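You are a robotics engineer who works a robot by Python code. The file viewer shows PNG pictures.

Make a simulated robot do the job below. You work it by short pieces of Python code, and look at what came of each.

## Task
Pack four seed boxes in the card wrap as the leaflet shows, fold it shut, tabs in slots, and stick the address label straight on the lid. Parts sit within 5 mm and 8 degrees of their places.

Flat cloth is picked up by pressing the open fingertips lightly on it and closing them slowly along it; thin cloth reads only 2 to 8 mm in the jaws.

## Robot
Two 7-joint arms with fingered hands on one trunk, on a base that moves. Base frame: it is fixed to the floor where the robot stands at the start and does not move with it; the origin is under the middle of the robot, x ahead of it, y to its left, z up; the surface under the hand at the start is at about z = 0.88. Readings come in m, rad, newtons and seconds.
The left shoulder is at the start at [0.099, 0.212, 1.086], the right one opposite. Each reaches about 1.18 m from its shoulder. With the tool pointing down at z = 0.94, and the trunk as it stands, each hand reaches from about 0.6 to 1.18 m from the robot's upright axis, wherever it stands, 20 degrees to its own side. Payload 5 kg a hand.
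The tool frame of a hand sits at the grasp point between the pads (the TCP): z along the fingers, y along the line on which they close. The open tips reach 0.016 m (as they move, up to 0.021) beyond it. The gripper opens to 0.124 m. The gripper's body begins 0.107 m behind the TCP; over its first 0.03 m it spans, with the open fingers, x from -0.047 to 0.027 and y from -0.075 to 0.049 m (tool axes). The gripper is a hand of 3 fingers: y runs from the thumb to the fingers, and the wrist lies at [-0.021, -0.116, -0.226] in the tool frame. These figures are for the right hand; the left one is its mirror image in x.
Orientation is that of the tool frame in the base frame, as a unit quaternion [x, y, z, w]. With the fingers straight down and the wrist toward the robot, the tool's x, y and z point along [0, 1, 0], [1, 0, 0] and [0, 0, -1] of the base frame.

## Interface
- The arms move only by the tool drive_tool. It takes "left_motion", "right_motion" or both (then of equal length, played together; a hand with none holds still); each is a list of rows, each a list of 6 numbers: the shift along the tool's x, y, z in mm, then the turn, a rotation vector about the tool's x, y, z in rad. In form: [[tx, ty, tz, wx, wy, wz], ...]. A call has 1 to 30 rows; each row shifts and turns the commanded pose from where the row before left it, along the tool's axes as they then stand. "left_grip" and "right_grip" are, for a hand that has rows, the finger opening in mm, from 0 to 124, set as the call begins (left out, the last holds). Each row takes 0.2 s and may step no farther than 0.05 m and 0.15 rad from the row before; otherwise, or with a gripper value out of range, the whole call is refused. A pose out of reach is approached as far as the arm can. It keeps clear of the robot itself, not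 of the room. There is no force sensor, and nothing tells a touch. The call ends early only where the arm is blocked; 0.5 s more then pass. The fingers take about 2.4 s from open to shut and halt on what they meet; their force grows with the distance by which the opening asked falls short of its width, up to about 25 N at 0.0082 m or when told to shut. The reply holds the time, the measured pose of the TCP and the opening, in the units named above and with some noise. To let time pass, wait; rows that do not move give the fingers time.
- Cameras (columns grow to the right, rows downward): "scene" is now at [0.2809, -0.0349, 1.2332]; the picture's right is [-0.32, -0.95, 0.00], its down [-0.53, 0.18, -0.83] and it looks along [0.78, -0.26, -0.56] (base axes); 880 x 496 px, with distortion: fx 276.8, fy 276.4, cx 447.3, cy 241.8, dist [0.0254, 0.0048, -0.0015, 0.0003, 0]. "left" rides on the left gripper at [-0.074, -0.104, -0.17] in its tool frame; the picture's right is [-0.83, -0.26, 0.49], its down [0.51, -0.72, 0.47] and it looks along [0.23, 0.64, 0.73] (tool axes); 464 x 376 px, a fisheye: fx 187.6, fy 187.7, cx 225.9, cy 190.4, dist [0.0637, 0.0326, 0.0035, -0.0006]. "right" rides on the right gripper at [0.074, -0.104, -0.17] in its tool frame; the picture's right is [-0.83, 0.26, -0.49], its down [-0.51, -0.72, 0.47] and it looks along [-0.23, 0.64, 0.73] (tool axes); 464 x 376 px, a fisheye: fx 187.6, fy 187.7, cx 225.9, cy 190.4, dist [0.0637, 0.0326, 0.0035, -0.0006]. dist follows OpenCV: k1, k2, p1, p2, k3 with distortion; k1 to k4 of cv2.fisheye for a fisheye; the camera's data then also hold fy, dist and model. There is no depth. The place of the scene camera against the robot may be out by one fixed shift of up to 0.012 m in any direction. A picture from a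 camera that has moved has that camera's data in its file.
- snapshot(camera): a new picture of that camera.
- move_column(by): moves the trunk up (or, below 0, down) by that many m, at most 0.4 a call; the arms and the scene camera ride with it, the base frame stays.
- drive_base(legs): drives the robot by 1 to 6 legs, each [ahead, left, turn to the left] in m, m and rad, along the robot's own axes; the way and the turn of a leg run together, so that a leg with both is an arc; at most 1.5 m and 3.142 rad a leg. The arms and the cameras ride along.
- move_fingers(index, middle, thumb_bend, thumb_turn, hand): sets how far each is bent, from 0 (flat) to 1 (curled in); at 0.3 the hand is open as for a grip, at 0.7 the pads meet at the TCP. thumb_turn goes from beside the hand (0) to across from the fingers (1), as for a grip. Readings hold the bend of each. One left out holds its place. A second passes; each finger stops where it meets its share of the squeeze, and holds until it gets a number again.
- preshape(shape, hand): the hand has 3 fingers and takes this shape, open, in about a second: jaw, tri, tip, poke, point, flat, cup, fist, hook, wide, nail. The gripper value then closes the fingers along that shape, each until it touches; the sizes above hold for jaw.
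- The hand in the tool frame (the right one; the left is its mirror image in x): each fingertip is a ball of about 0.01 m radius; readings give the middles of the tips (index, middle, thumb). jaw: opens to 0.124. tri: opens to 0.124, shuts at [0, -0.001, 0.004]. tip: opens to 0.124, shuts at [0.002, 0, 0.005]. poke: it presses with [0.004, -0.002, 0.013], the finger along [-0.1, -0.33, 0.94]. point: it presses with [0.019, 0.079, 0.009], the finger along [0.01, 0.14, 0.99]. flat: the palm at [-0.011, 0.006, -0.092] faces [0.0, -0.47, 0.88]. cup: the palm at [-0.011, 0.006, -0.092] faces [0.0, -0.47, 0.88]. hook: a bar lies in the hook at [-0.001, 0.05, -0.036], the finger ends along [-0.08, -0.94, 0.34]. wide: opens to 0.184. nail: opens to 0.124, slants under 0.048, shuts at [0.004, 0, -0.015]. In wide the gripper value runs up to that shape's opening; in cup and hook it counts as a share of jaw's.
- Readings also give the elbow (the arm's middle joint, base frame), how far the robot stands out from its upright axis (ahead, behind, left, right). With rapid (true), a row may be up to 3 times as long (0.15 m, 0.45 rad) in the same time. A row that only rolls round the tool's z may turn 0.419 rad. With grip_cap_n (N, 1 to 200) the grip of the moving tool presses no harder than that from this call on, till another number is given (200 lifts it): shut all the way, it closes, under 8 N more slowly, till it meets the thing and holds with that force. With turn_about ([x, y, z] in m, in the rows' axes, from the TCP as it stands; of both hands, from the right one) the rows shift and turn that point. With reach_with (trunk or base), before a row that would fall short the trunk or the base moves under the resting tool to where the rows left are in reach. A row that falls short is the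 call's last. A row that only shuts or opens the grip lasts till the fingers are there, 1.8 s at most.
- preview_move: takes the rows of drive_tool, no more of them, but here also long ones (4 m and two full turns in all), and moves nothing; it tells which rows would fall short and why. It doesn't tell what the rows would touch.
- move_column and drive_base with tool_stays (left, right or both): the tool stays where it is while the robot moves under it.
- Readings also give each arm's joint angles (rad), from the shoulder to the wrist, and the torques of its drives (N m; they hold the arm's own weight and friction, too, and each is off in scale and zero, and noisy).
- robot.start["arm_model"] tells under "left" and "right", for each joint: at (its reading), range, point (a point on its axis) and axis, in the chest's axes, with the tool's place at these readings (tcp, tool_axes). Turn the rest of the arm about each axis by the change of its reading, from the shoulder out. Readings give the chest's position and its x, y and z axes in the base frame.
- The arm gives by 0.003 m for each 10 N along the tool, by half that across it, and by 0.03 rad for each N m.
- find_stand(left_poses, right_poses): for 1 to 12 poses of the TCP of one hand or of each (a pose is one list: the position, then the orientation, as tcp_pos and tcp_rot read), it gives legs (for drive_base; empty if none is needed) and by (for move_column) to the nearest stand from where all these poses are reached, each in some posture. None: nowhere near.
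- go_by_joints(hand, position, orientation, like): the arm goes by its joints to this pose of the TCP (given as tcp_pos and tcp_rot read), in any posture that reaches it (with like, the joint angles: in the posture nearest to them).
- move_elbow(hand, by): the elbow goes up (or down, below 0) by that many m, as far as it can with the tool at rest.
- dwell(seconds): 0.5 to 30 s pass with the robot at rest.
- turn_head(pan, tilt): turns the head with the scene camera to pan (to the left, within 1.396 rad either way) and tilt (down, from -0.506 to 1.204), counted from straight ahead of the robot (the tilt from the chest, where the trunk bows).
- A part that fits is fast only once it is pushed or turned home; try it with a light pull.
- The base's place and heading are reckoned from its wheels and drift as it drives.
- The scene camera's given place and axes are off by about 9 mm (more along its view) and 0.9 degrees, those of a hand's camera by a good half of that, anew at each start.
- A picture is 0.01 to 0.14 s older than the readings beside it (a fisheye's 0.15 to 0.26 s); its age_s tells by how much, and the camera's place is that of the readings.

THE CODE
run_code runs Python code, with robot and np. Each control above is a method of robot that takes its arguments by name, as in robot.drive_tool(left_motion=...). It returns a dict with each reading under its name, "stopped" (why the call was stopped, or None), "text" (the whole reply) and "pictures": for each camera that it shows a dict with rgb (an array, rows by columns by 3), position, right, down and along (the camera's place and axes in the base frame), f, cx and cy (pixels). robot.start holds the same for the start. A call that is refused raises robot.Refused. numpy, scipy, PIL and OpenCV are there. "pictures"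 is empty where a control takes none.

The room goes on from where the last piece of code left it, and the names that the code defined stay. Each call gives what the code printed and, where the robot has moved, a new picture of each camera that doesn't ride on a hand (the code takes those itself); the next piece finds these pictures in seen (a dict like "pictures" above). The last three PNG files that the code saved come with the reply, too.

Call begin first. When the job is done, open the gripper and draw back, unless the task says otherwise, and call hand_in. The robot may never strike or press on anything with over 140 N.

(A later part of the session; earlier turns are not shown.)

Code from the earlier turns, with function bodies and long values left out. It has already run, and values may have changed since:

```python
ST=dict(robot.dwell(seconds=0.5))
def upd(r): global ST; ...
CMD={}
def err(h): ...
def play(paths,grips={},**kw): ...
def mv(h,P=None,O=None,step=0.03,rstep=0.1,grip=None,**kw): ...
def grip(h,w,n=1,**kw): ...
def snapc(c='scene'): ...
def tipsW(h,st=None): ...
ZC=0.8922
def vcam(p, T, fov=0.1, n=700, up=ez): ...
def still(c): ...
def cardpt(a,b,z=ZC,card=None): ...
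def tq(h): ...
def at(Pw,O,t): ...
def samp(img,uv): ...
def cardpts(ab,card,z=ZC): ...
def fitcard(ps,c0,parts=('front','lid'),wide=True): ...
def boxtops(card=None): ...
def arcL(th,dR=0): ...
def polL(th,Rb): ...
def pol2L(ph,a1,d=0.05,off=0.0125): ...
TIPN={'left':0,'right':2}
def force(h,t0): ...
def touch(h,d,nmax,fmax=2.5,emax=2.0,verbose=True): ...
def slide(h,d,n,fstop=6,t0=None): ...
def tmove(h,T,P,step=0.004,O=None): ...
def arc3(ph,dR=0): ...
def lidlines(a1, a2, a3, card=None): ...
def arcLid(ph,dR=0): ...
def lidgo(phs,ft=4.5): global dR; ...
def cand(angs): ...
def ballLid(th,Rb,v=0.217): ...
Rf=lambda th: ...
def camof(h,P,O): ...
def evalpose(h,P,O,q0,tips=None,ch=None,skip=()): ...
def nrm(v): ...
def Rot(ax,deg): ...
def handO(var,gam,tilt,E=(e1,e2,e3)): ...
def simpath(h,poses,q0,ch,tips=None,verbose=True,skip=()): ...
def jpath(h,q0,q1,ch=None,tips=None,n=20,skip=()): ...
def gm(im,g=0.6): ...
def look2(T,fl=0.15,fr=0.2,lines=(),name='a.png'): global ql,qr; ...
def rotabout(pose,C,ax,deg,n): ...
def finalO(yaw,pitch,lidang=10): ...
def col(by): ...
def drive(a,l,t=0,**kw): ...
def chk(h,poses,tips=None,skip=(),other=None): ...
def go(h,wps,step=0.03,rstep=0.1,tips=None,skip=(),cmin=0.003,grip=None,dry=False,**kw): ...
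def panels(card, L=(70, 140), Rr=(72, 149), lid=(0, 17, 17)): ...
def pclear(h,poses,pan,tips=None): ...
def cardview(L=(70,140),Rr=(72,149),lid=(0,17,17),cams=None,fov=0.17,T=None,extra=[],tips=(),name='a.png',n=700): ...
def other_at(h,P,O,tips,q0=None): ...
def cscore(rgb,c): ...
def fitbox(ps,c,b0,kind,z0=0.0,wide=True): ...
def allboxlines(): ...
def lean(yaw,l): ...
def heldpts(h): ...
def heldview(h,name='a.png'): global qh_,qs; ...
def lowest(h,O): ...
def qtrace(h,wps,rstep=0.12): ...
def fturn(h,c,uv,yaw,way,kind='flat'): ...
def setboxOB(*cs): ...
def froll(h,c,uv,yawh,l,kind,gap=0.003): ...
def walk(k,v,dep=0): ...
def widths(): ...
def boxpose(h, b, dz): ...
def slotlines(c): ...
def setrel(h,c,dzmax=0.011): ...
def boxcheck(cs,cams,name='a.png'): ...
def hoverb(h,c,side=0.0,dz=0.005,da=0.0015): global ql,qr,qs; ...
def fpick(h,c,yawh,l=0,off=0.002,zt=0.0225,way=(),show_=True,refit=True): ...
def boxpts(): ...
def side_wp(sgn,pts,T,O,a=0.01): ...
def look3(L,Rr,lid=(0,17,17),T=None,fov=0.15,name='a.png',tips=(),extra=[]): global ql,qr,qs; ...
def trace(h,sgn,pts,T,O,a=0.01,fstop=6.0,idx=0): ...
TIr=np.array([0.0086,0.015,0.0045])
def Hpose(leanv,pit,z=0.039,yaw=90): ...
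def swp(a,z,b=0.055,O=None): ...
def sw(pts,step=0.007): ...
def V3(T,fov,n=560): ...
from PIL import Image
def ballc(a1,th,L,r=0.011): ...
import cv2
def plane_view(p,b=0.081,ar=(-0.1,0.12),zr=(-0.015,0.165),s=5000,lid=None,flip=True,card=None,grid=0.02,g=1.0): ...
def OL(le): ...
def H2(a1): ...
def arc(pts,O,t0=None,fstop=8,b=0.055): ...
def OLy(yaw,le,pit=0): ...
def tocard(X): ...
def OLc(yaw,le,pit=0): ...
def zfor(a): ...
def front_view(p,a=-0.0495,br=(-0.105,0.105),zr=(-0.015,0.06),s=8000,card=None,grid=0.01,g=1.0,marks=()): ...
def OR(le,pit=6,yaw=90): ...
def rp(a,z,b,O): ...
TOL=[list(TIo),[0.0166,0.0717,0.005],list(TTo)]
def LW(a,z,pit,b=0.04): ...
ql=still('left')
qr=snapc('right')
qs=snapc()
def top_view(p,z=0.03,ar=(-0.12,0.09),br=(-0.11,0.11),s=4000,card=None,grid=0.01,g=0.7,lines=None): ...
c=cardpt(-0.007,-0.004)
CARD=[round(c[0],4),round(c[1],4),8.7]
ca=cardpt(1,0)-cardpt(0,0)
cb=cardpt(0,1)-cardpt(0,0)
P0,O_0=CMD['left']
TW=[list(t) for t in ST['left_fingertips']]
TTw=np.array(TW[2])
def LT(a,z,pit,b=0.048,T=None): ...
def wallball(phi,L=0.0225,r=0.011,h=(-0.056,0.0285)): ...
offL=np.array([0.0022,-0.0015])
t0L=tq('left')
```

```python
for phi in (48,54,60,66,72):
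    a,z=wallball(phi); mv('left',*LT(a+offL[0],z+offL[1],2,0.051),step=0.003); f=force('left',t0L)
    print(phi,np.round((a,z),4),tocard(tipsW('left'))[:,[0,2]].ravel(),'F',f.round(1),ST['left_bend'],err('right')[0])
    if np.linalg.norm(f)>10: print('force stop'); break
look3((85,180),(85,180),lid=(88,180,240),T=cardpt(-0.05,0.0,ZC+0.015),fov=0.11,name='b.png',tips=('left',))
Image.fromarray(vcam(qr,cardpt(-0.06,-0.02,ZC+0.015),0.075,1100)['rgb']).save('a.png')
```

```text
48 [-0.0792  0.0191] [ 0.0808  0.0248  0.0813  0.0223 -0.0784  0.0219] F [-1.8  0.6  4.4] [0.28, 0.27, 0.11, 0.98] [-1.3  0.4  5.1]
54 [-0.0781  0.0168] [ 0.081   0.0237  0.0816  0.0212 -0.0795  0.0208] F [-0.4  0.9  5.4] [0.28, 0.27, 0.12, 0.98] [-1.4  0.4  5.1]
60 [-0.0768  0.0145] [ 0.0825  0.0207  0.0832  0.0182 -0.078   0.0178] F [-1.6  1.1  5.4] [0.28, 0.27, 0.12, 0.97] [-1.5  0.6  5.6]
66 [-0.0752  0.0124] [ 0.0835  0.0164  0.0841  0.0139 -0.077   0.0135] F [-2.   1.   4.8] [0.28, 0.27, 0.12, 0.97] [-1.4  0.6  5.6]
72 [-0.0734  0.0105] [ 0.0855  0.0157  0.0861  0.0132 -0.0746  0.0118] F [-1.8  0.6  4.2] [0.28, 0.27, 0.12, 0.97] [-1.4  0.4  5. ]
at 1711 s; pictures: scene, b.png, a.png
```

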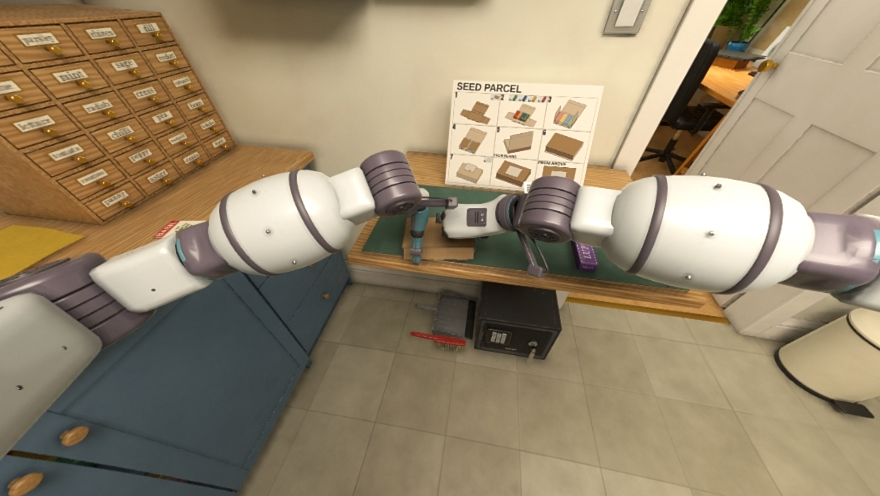

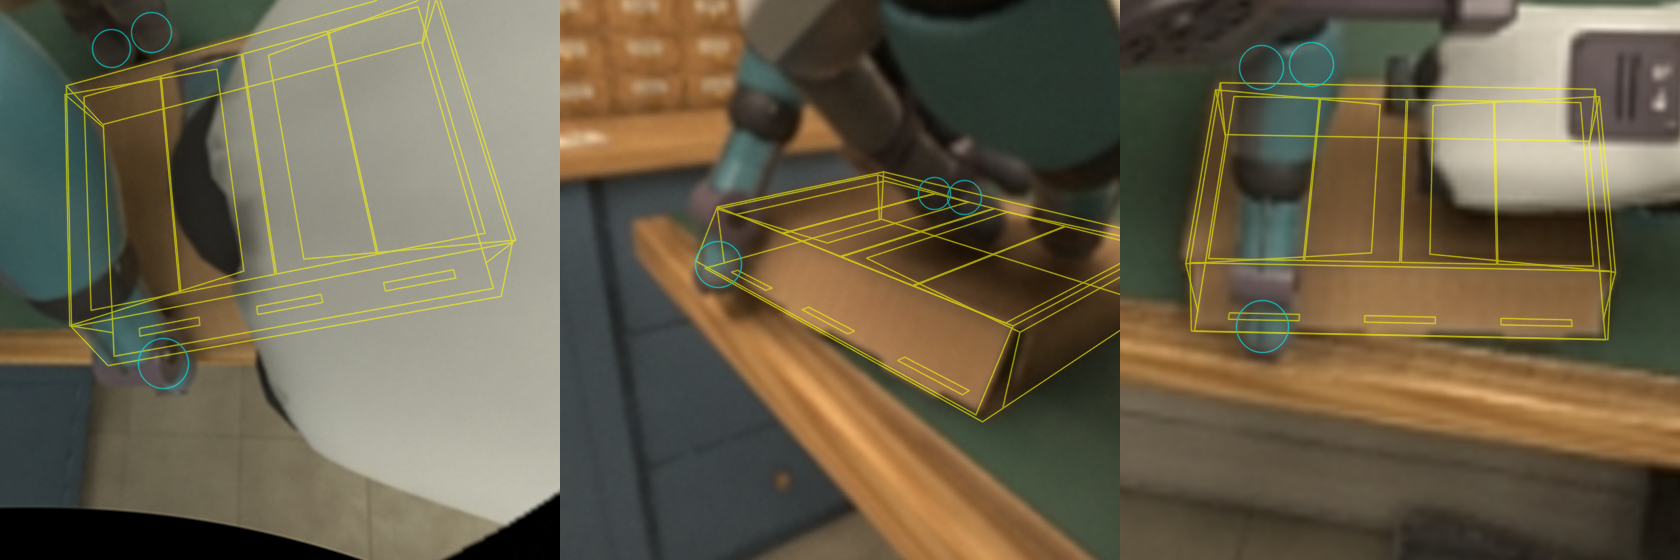

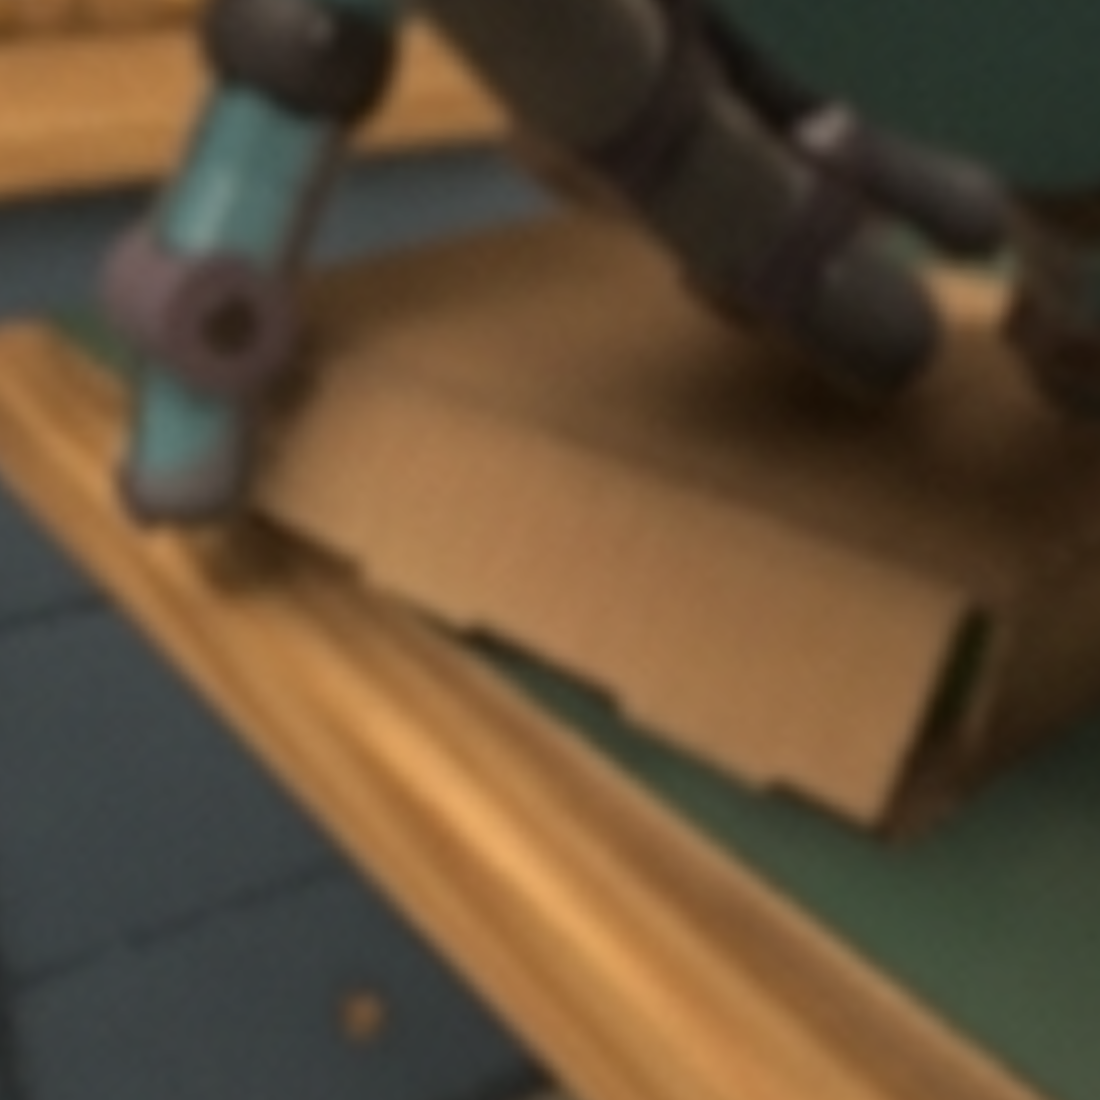

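```python
def TTof(w): return np.array([0.0002,np.interp(w,[100,124,140],[-0.0598,-0.0718,-0.0805]),np.interp(w,[100,124,132,140],[0.004,0.0015,0.0,-0.0026])])
thc=np.array([-0.0734+offL[0],0.0105+offL[1]]); pit=2
for w_,pit in ((136,2.5),(132,3),(128,3.5),(124,4)):
    thc[1]+=0.0005
    mv('left',*LT(thc[0],thc[1],pit,0.051,TTof(w_)),step=0.003); grip('left',w_,1)
    f=force('left',t0L); print(w_,tocard(tipsW('left'))[:,[0,2]].ravel(),'F',f.round(1),ST['left_bend'],ST['left_fingertips'][2],err('right')[0])
qr=snapc('right'); ql=still('left')
Image.fromarray(np.hstack([vcam(qr,cardpt(-0.06,-0.02,ZC+0.015),0.075,880)['rgb'],top_view(ql,ar=(-0.11,0.11))])).save('a.png')
```

```text
136 [ 0.0836  0.0164  0.0836  0.0155 -0.0729  0.0113] F [-1.9 -0.6  1.2] [0.29, 0.28, 0.15, 0.97] [-0.0013, -0.0792, -0.0012] [-1.2  0.4  5.6]
132 [ 0.0739  0.0168  0.079   0.018  -0.0736  0.0106] F [-3.5  0.   1. ] [0.31, 0.28, 0.38, 0.97] [-0.0001, -0.0754, 0.0004] [-1.  -1.3  5.9]
128 [ 0.0703  0.0174  0.0754  0.0187 -0.0721  0.0122] F [-1.7 -0.3  1.3] [0.32, 0.29, 0.35, 0.97] [-0.0016, -0.073, 0.0011] [-0.7 -1.3  5.8]
124 [ 0.0701  0.0218  0.0682  0.0192 -0.0762  0.0126] F [0.2 0.5 2.5] [0.29, 0.31, 0.25, 0.97] [0.0002, -0.074, 0.0017] [-1.7 -0.5  5.1]
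at 1719 s; pictures: scene, a.png
```

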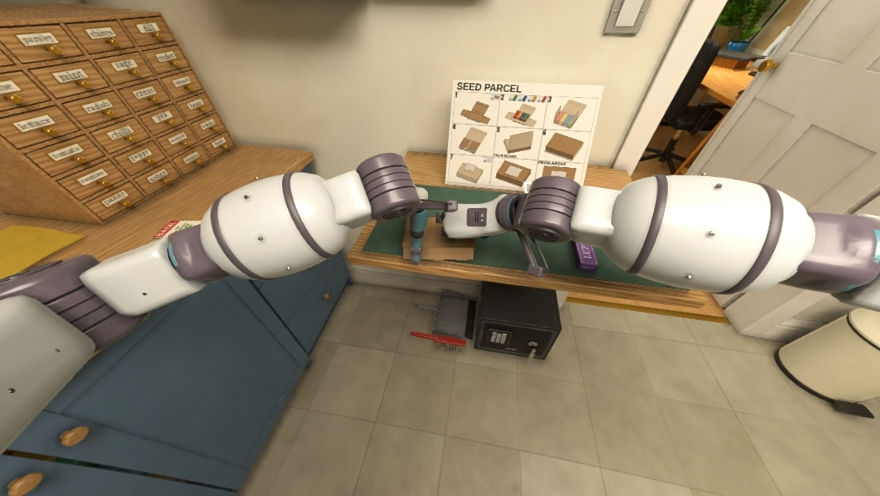

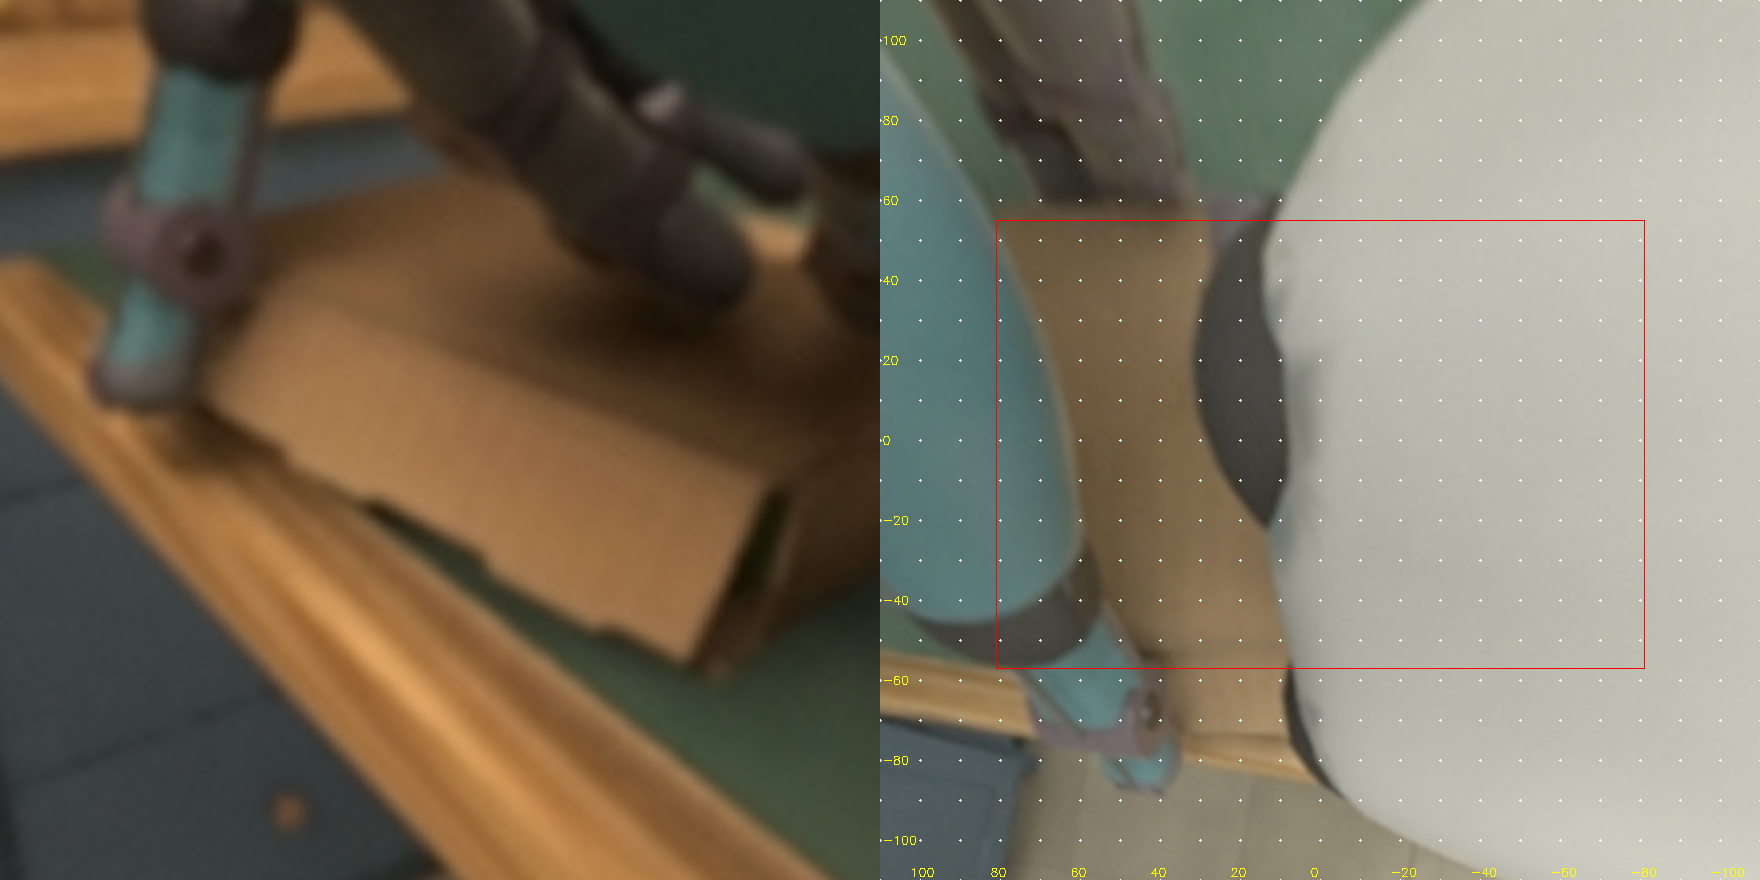

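```python
PR,ORr=CMD['right']; print(tocard(PR+ORr@np.array(TIr)))
PL,OLl=CMD['left']
play({'right':[(PR+[0,0,0.002*k],ORr) for k in (1,2,3,3.5)],'left':[(PL+[0,0,z],OLl) for z in (0,0,0.001,0.002)]})
print(tocard(tipsW('right'))[0],tocard(tipsW('left'))[:,[0,2]].ravel())
for w_ in (120.5,117,113.5):
    PL,OLl=CMD['left']
    play({'left':[(PL+0.001*ca+[0,0,0.0006],OLl)]*3},{'left':w_},grip_cap_n=10)
    f=force('left',t0L); print(w_,tocard(tipsW('left'))[:,[0,2]].ravel(),'F',f.round(1),ST['left_bend'],ST['left_fingertips'][2],err('right')[0])
qr=snapc('right'); ql=still('left'); qs=snapc()
Image.fromarray(np.hstack([vcam(qr,cardpt(-0.06,-0.02,ZC+0.015),0.075,880)['rgb'],top_view(ql,ar=(-0.11,0.11))])).save('a.png')
```

```text
[-0.0113 -0.0351  0.0365]
[-0.0111 -0.0356  0.0452] [ 0.0701  0.0218  0.0704  0.0216 -0.074   0.0155]
120.5 [ 0.0671  0.0209  0.0658  0.0211 -0.068   0.0124] F [0.9 0.  1.4] [0.34, 0.34, 0.32, 0.97] [-0.0001, -0.0696, 0.0033] [ 0.3 -0.8  1.4]
117 [ 0.0692  0.0211  0.0677  0.0211 -0.0688  0.0126] F [-0.5 -0.3  2. ] [0.32, 0.34, 0.31, 0.97] [0.0006, -0.0705, 0.0034] [-0.1 -0.8  1.5]
113.5 [ 0.0661  0.0222  0.0655  0.0224 -0.0684  0.0142] F [-0.6 -0.   1. ] [0.34, 0.35, 0.32, 0.97] [0.0006, -0.0705, 0.0034] [ 0.2 -0.8  1.4]
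at 1724 s; pictures: scene, a.png
```

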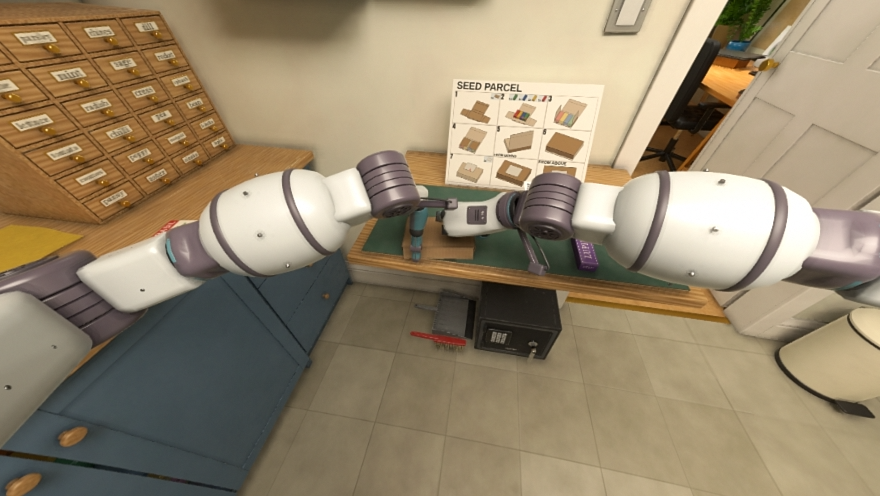

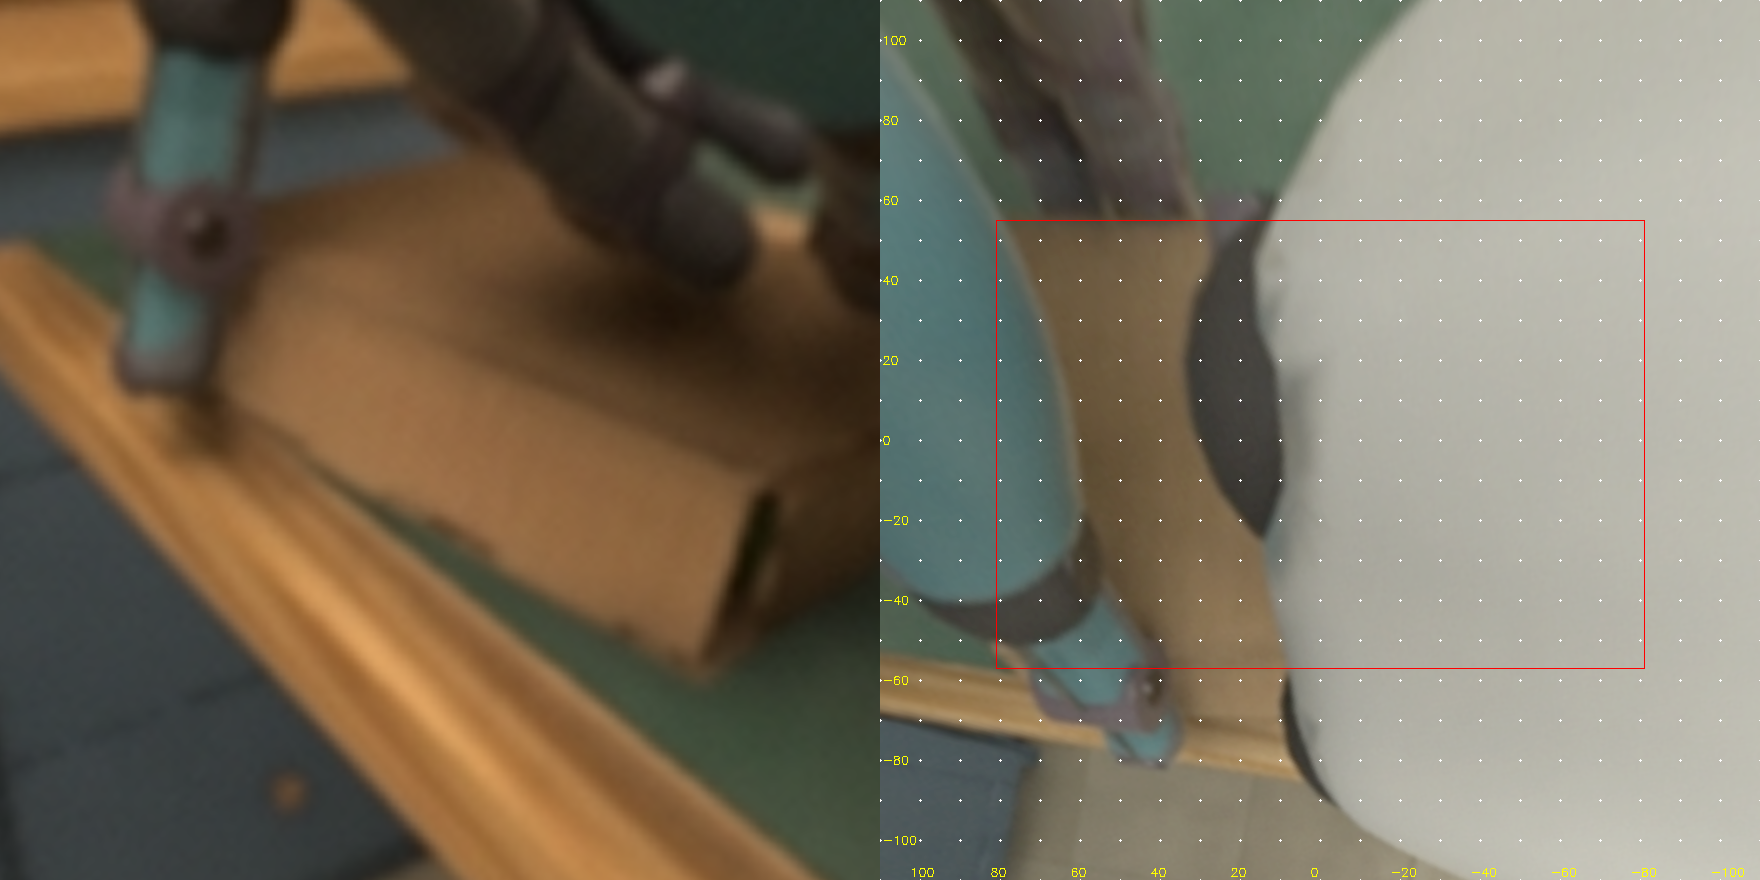

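```python
def stack(cam,n=6):
    ps=[snapc(cam) if cam!='scene' else snapc() for _ in range(n)]
    p=dict(ps[-1]); p['rgb']=np.mean([q['rgb'].astype(np.float32) for q in ps],0).round().astype(np.uint8); return p
qr=stack('right')
def sharp(im,s=6,k=1.2):
    b=cv2.GaussianBlur(im,(0,0),s); return cv2.addWeighted(im,1+k,b,-k,0)
im=plane_view(qr,b=-0.081,ar=(-0.095,-0.02),zr=(-0.015,0.045),s=11000,lid=(88,180,252),g=0.6,grid=0.01,flip=False)
v=vcam(qr,cardpt(-0.062,-0.05,ZC+0.008),0.04,900)['rgb']
Image.fromarray(sharp(im)).save('a.png'); Image.fromarray(sharp((255*(v/255.)**0.7).astype(np.uint8),10)).save('b.png')
print(tocard(qr['position']) , )
```

```text
[-0.1932 -0.1624  0.1119]
at 1724 s; pictures: a.png, b.png
```

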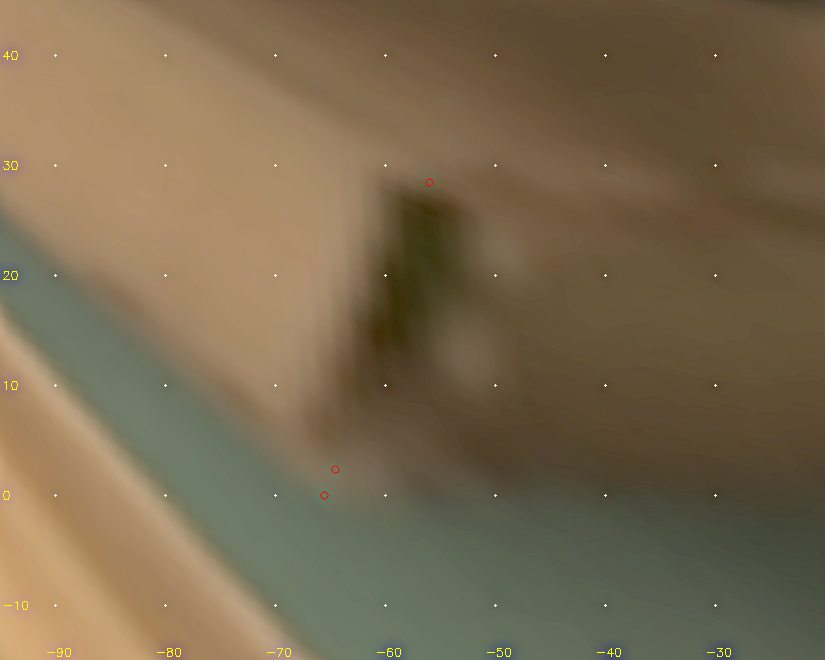

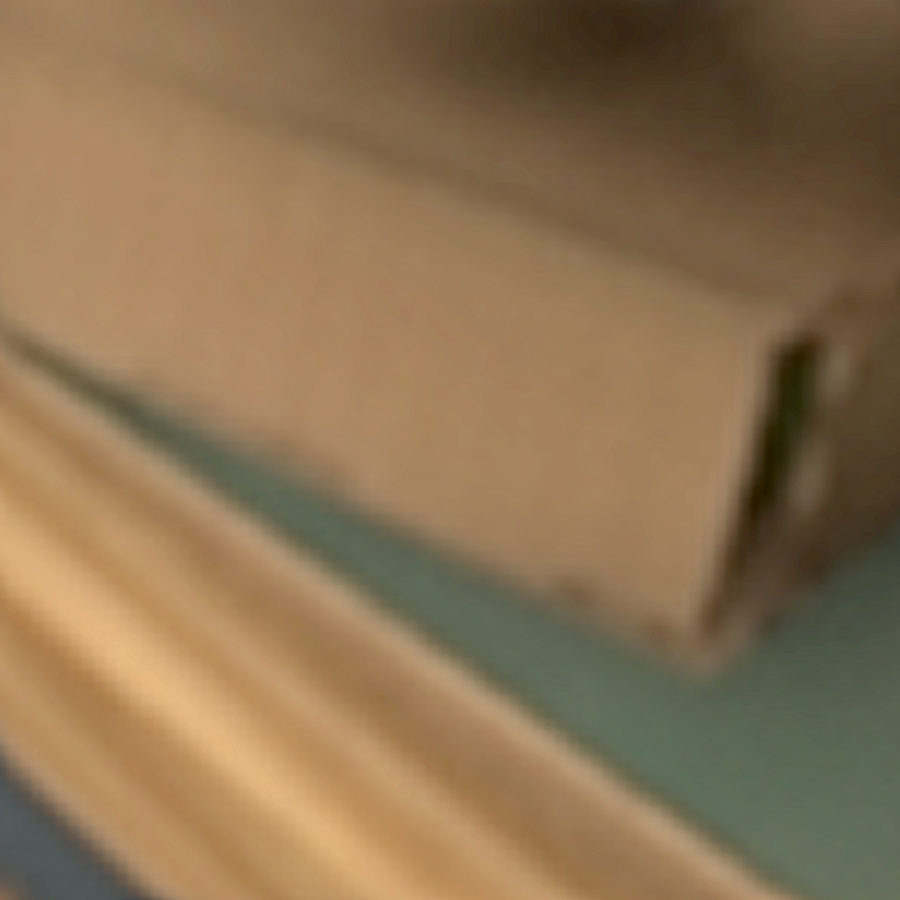

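```python
PL,OLl=CMD['left']
play({'left':[(PL+0.0008*ca+[0,0,0.001],OLl)]*4},{'left':108.5},grip_cap_n=10)
f=force('left',t0L); print(tocard(tipsW('left'))[:,[0,2]].ravel(),'F',f.round(1),ST['left_bend'],ST['left_fingertips'][2],err('right')[0]); widths()
def lookfront(phi=265,n=4):
    global qr
    qr=stack('right',n)
    im=plane_view(qr,b=-0.081,ar=(-0.095,-0.02),zr=(-0.015,0.045),s=11000,lid=(90,180,phi),g=0.6,grid=0.01,flip=False)
    v=vcam(qr,cardpt(-0.06,-0.02,ZC+0.012),0.07,1000)['rgb']
    v=sharp((255*(v/255.)**0.7).astype(np.uint8),6)[200:860]
    Image.fromarray(np.hstack([sharp(im),v])).save('a.png')
lookfront()
```

```text
[ 0.0661  0.0232  0.065   0.0225 -0.0648  0.0145] F [ 0.2  0.4 -0.9] [0.35, 0.36, 0.34, 0.98] [0.0, -0.0679, 0.0032] [ 0.3 -0.7  1.4]
widths 0.1097 0.0074
at 1726 s; pictures: scene, a.png
```

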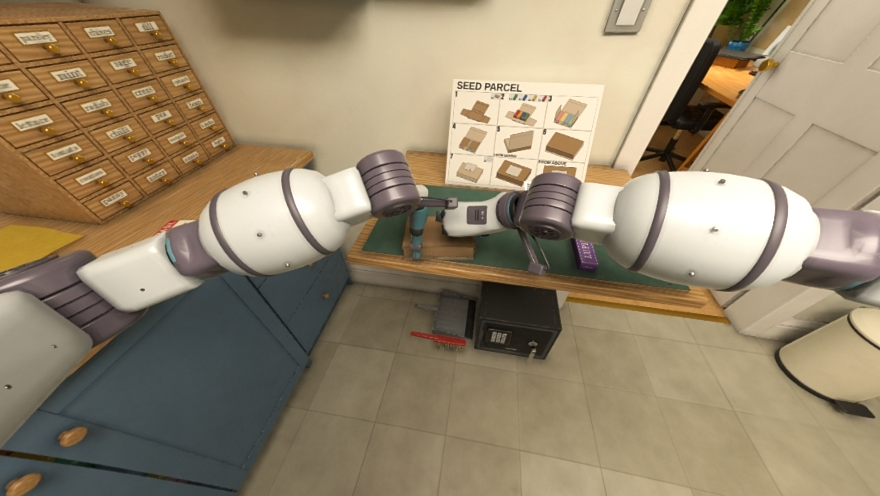

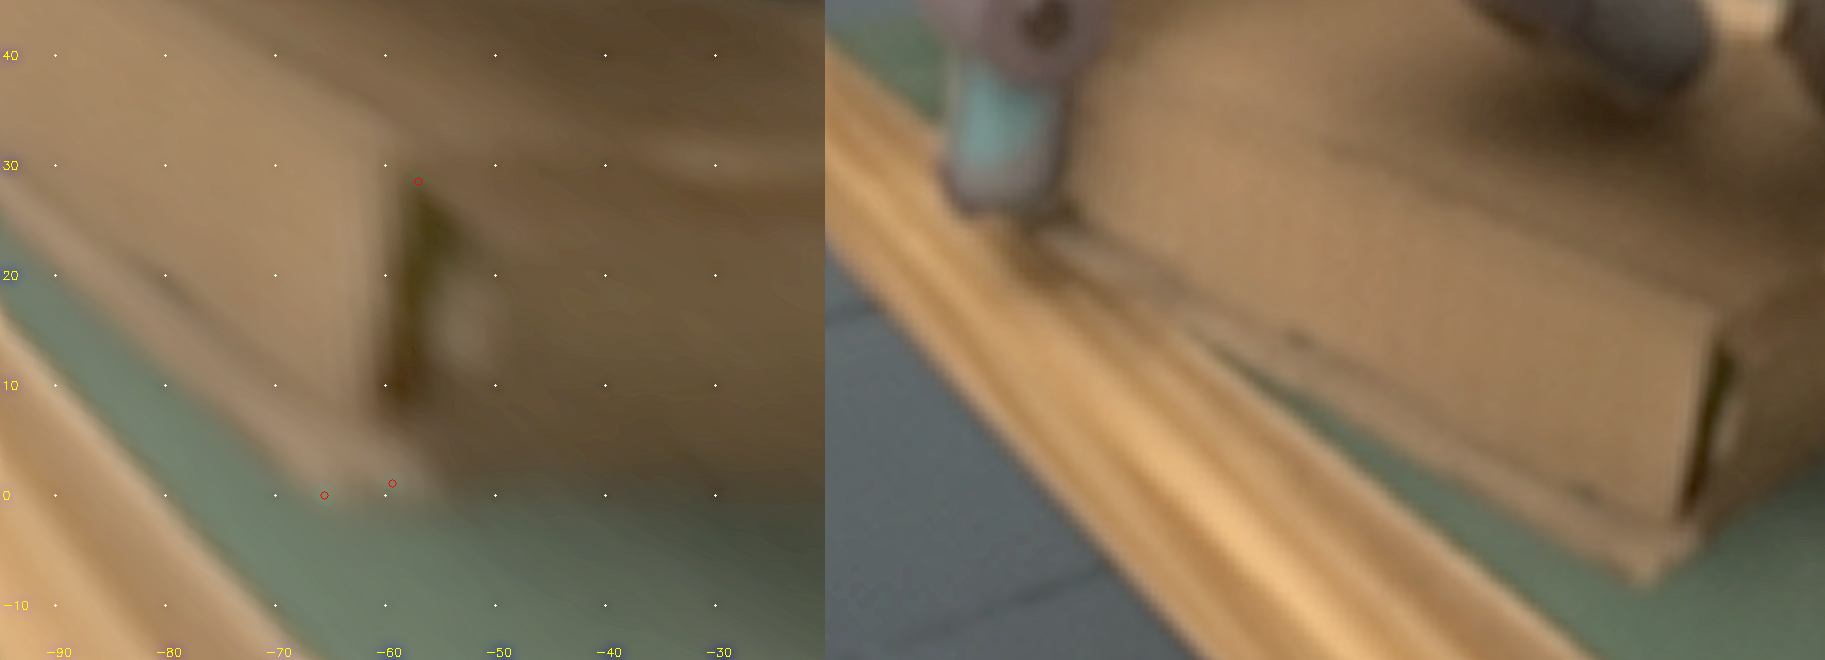

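```python
PL,OLl=CMD['left']
play({'left':[(PL+0.001*ca+[0,0,-0.001],OLl)]*5},{'left':102},grip_cap_n=10)
f=force('left',t0L); print(tocard(tipsW('left'))[:,[0,2]].ravel(),'F',f.round(1),ST['left_bend'],ST['left_fingertips'][2],err('right')[0]); widths()
lookfront(270)
```

```text
[ 0.067   0.0236  0.0677  0.0231 -0.064   0.0153] F [0.1 0.  0.3] [0.36, 0.36, 0.33, 0.98] [0.0, -0.0679, 0.0032] [ 0.2 -0.8  1.2]
widths 0.1102 0.0074
at 1727 s; pictures: scene, a.png
```

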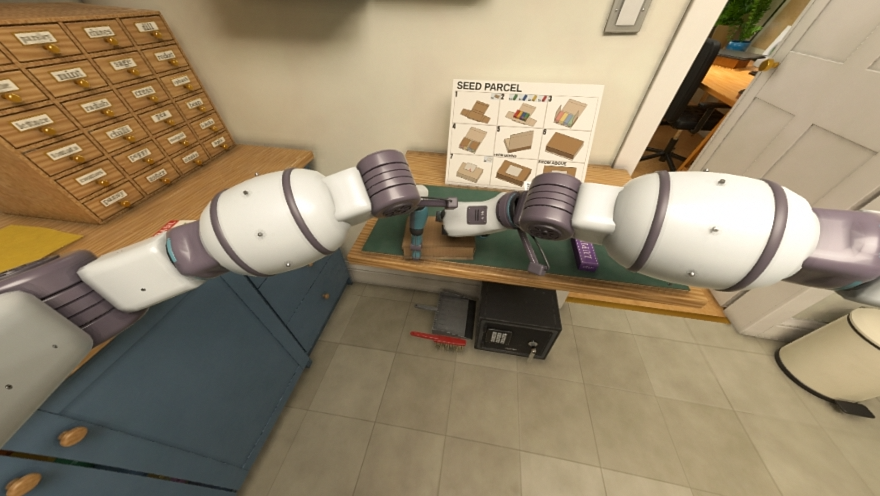

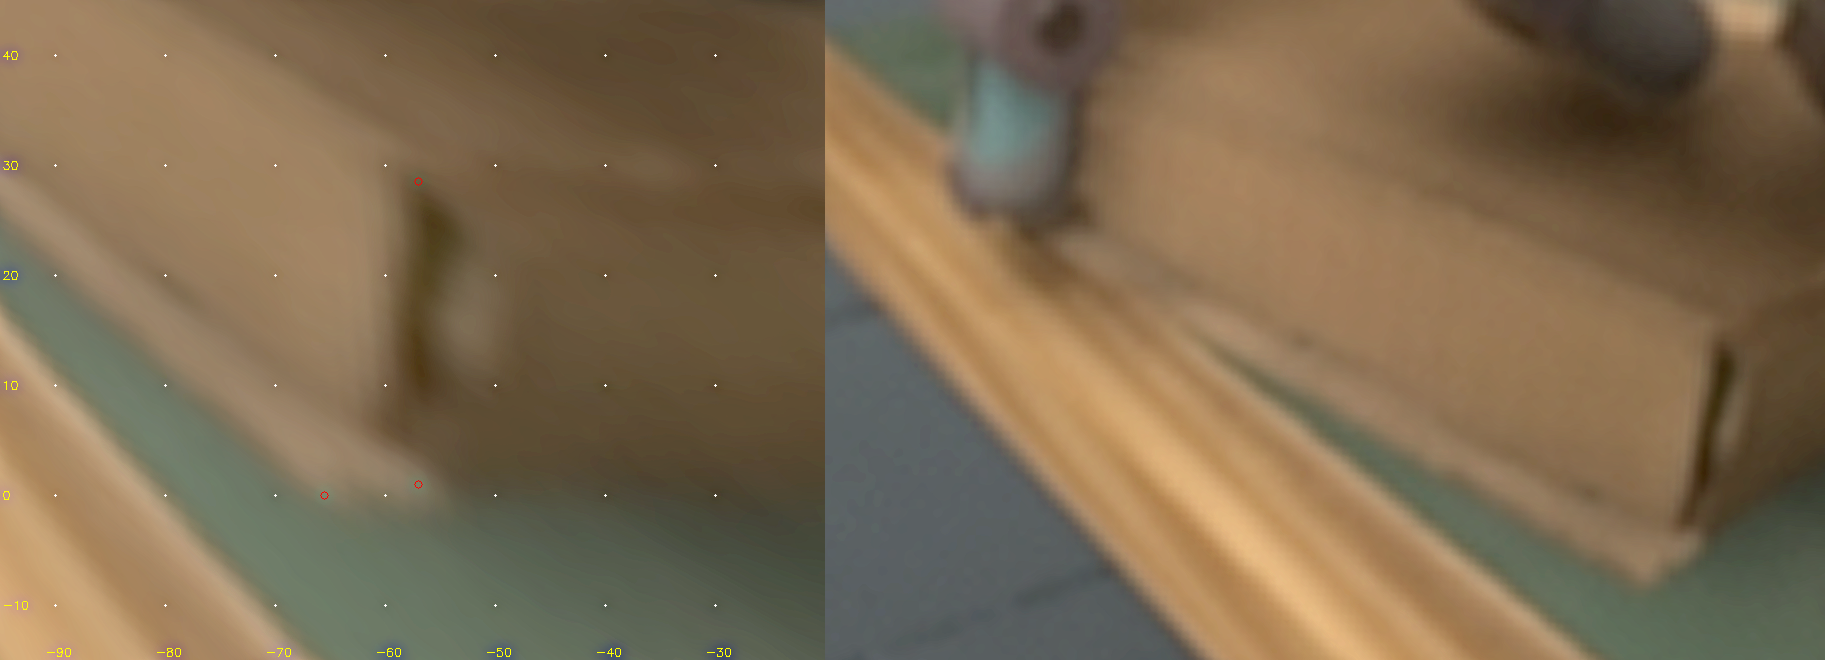

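```python
PL,OLl=CMD['left']; piv=cardpt(0.02,0.05,ZC+0.02)
w=[]
for s in (0.33,0.66,1.0):
    Rm=Rot(cb,-2.5*s); w.append((piv+Rm@(PL-piv),Rm@OLl))
print(tocard(w[-1][0]+np.array(ST['left_fingertips'])@w[-1][1].T)-tocard(PL+np.array(ST['left_fingertips'])@OLl.T))
play({'left':w})
f=force('left',t0L); print(tocard(tipsW('left'))[:,[0,2]].ravel(),'F',f.round(1),ST['left_bend'],ST['left_fingertips'][2],err('right')[0]); widths()
lookfront(270)
```

```text
[[-1.0e-04  0.0e+00  2.1e-03]
 [-1.0e-04  0.0e+00  2.1e-03]
 [ 4.0e-04  0.0e+00 -3.6e-03]]
[ 0.0661  0.026   0.065   0.025  -0.0644  0.0132] F [-0.8  0.4  3.7] [0.36, 0.36, 0.33, 0.98] [0.0, -0.0679, 0.0032] [-0.3 -0.8  2. ]
widths 0.1101 0.0074
at 1728 s; pictures: scene, a.png
```

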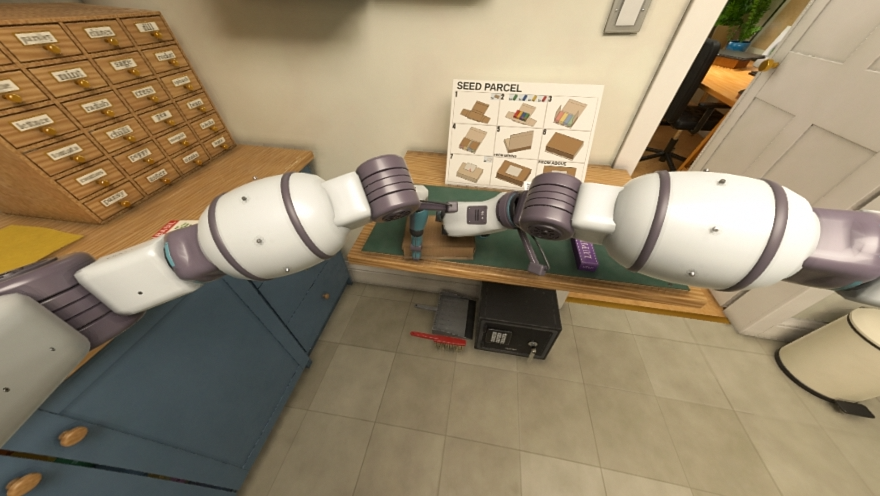

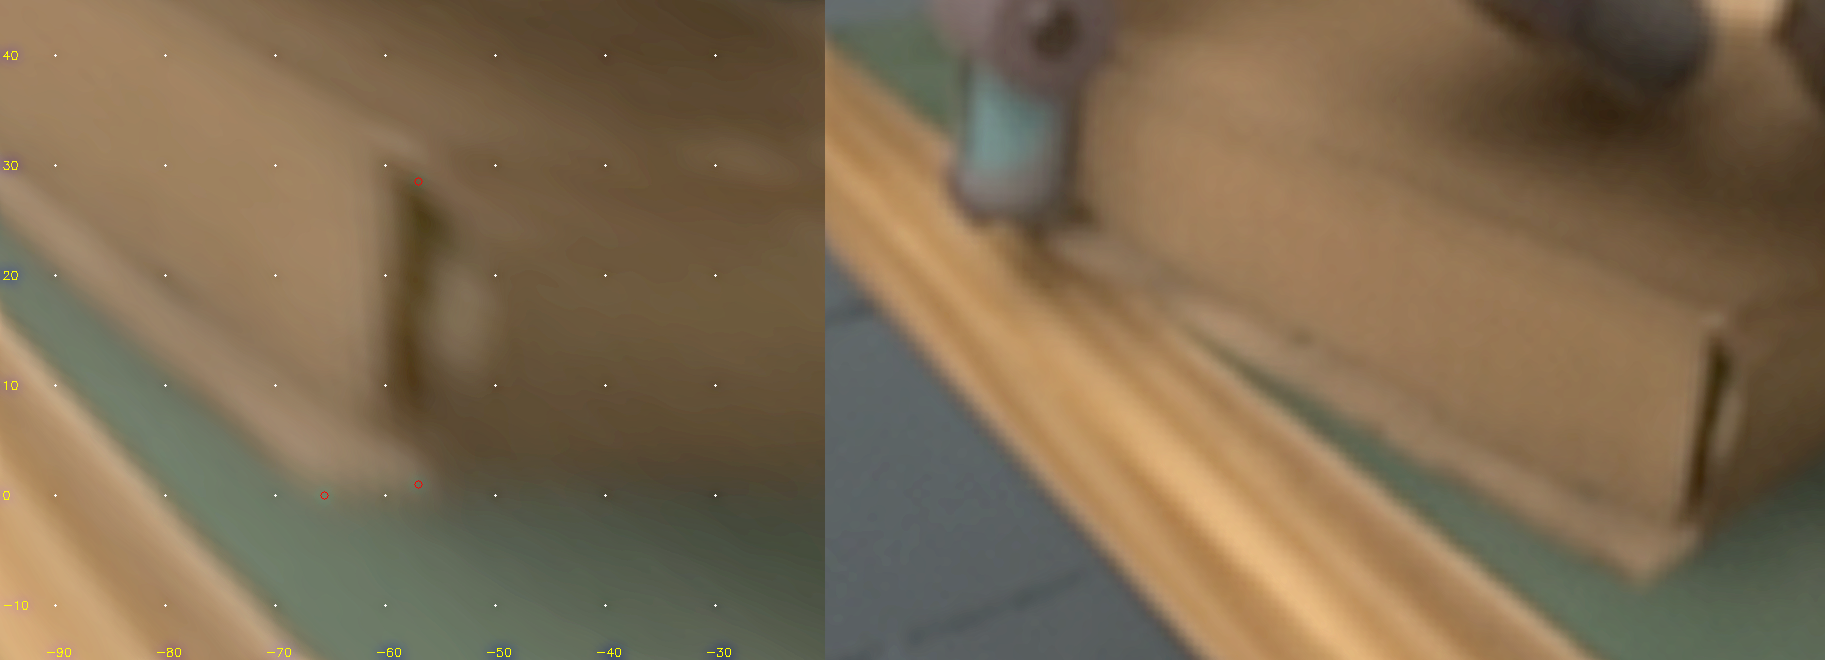

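```python
TIPN['right']=0; t0R=tq('right')
for k in range(8):
    mv('right',CMD['right'][0]+[0,0,-0.0011]); f=force('right',t0R); fl=force('left',t0L)
    print(tocard(tipsW('right'))[0],'F',f.round(1),'e',err('right')[0],'L',tocard(tipsW('left'))[:,2],fl.round(1))
    if f[2]>7: break
lookfront(270)
```

```text
[-0.0117 -0.0355  0.0457] F [-1.1 -1.2  1.5] e [ 0.1 -0.9  3. ] L [0.0259 0.0249 0.0133] [-0.3  0.1  3.2]
[-0.0117 -0.0369  0.0434] F [-0.4 -0.5  3.1] e [-0.3 -0.5  3.6] L [0.0259 0.0249 0.014 ] [-0.6  0.4  4.1]
[-0.0104 -0.0367  0.0429] F [-0.4 -0.6  5.3] e [-0.  -0.7  3. ] L [0.0252 0.0242 0.0127] [1.4 0.4 1.9]
[-0.0102 -0.0364  0.0424] F [-1.3 -0.7  6.3] e [ 0.1 -0.4  3.6] L [0.0241 0.0235 0.0127] [1.7 0.7 1.5]
[-0.0105 -0.0361  0.043 ] F [-1.9 -0.5  8.3] e [-0.2 -0.1  5.3] L [0.024  0.0234 0.0126] [1.2 1.  1.7]
at 1731 s; pictures: scene, a.png
```

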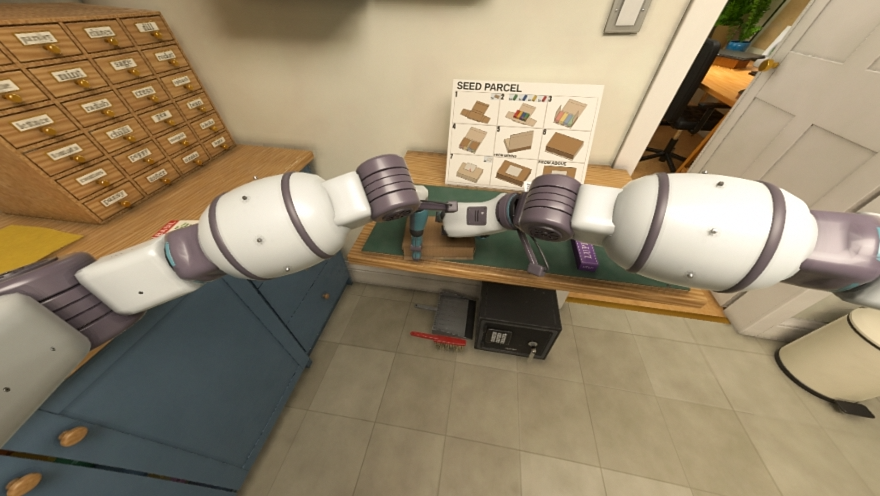

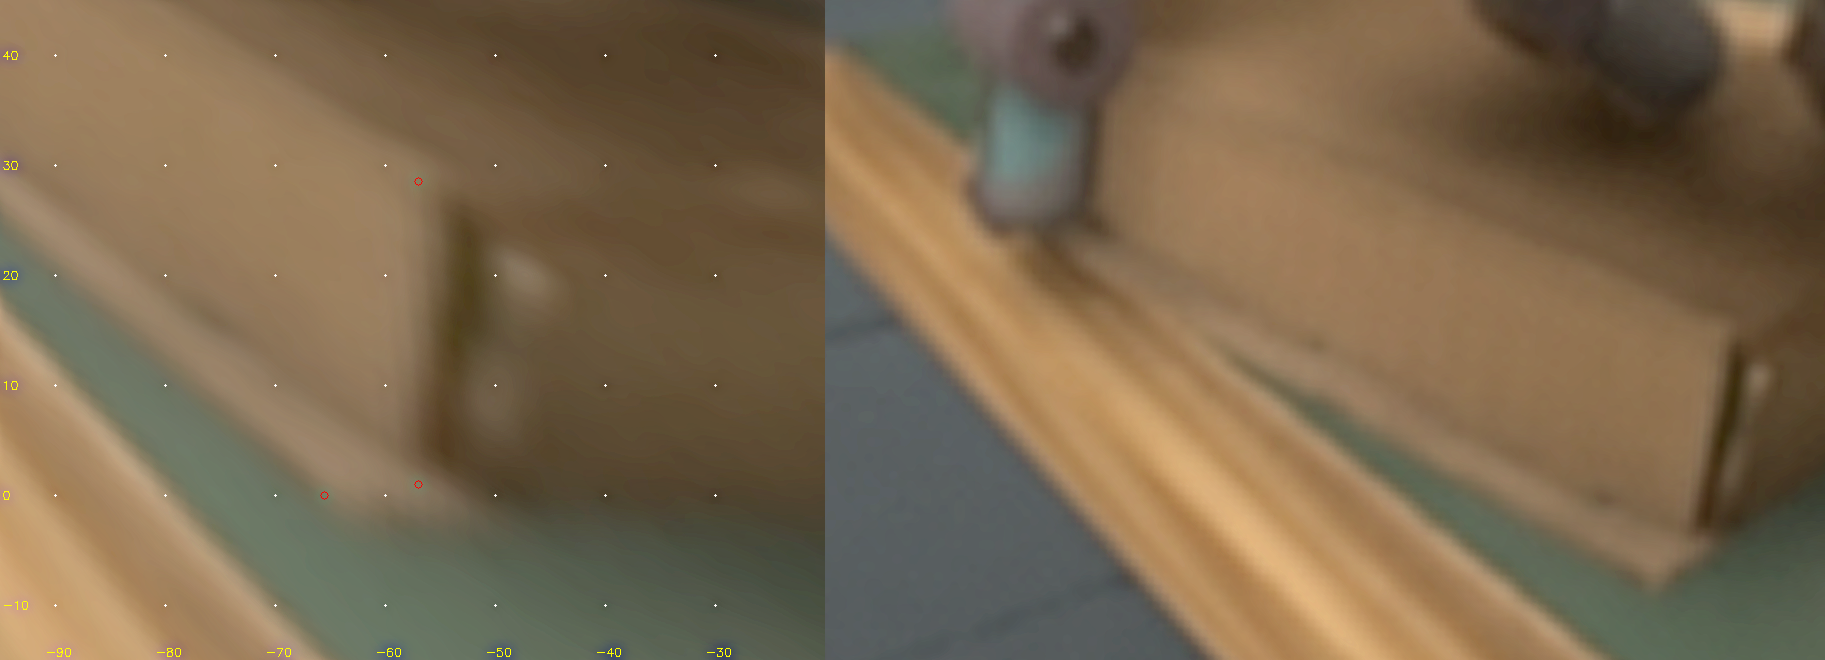

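```python
def rz(n=4):
    zs=[]
    for _ in range(n):
        play({'right':[CMD['right']]}); zs.append([*tocard(tipsW('right'))[0],*force('right',t0R)])
    return np.mean(zs,0).round(4)
print(rz())
for cap in (7,5):
    play({'left':[CMD['left']]*3},{'left':100},grip_cap_n=cap)
    print(cap,tocard(tipsW('left'))[:,[0,2]].ravel(),force('left',t0L).round(1),ST['left_bend']); widths()
    print('   R',tocard(tipsW('right'))[0],force('right',t0R).round(1),err('right')[0])
lookfront(270)
```

```text
[-0.01   -0.0347  0.0436 -1.3352 -0.5593  7.8797]
7 [ 0.0658  0.0226  0.0646  0.0229 -0.0649  0.0133] [1.2 1.2 0.2] [0.35, 0.36, 0.33, 0.98]
widths 0.1125 0.0072
   R [-0.01   -0.036   0.0424] [-0.1 -0.4  7.7] [-0.  -0.2  4.3]
5 [ 0.0657  0.0232  0.0645  0.0235 -0.0654  0.0134] [0.2 0.9 2. ] [0.35, 0.36, 0.32, 0.98]
widths 0.1135 0.0081
   R [-0.009  -0.0348  0.0423] [-0.2 -1.5  8.1] [ 0.4 -0.3  4.1]
at 1734 s; pictures: scene, a.png
```

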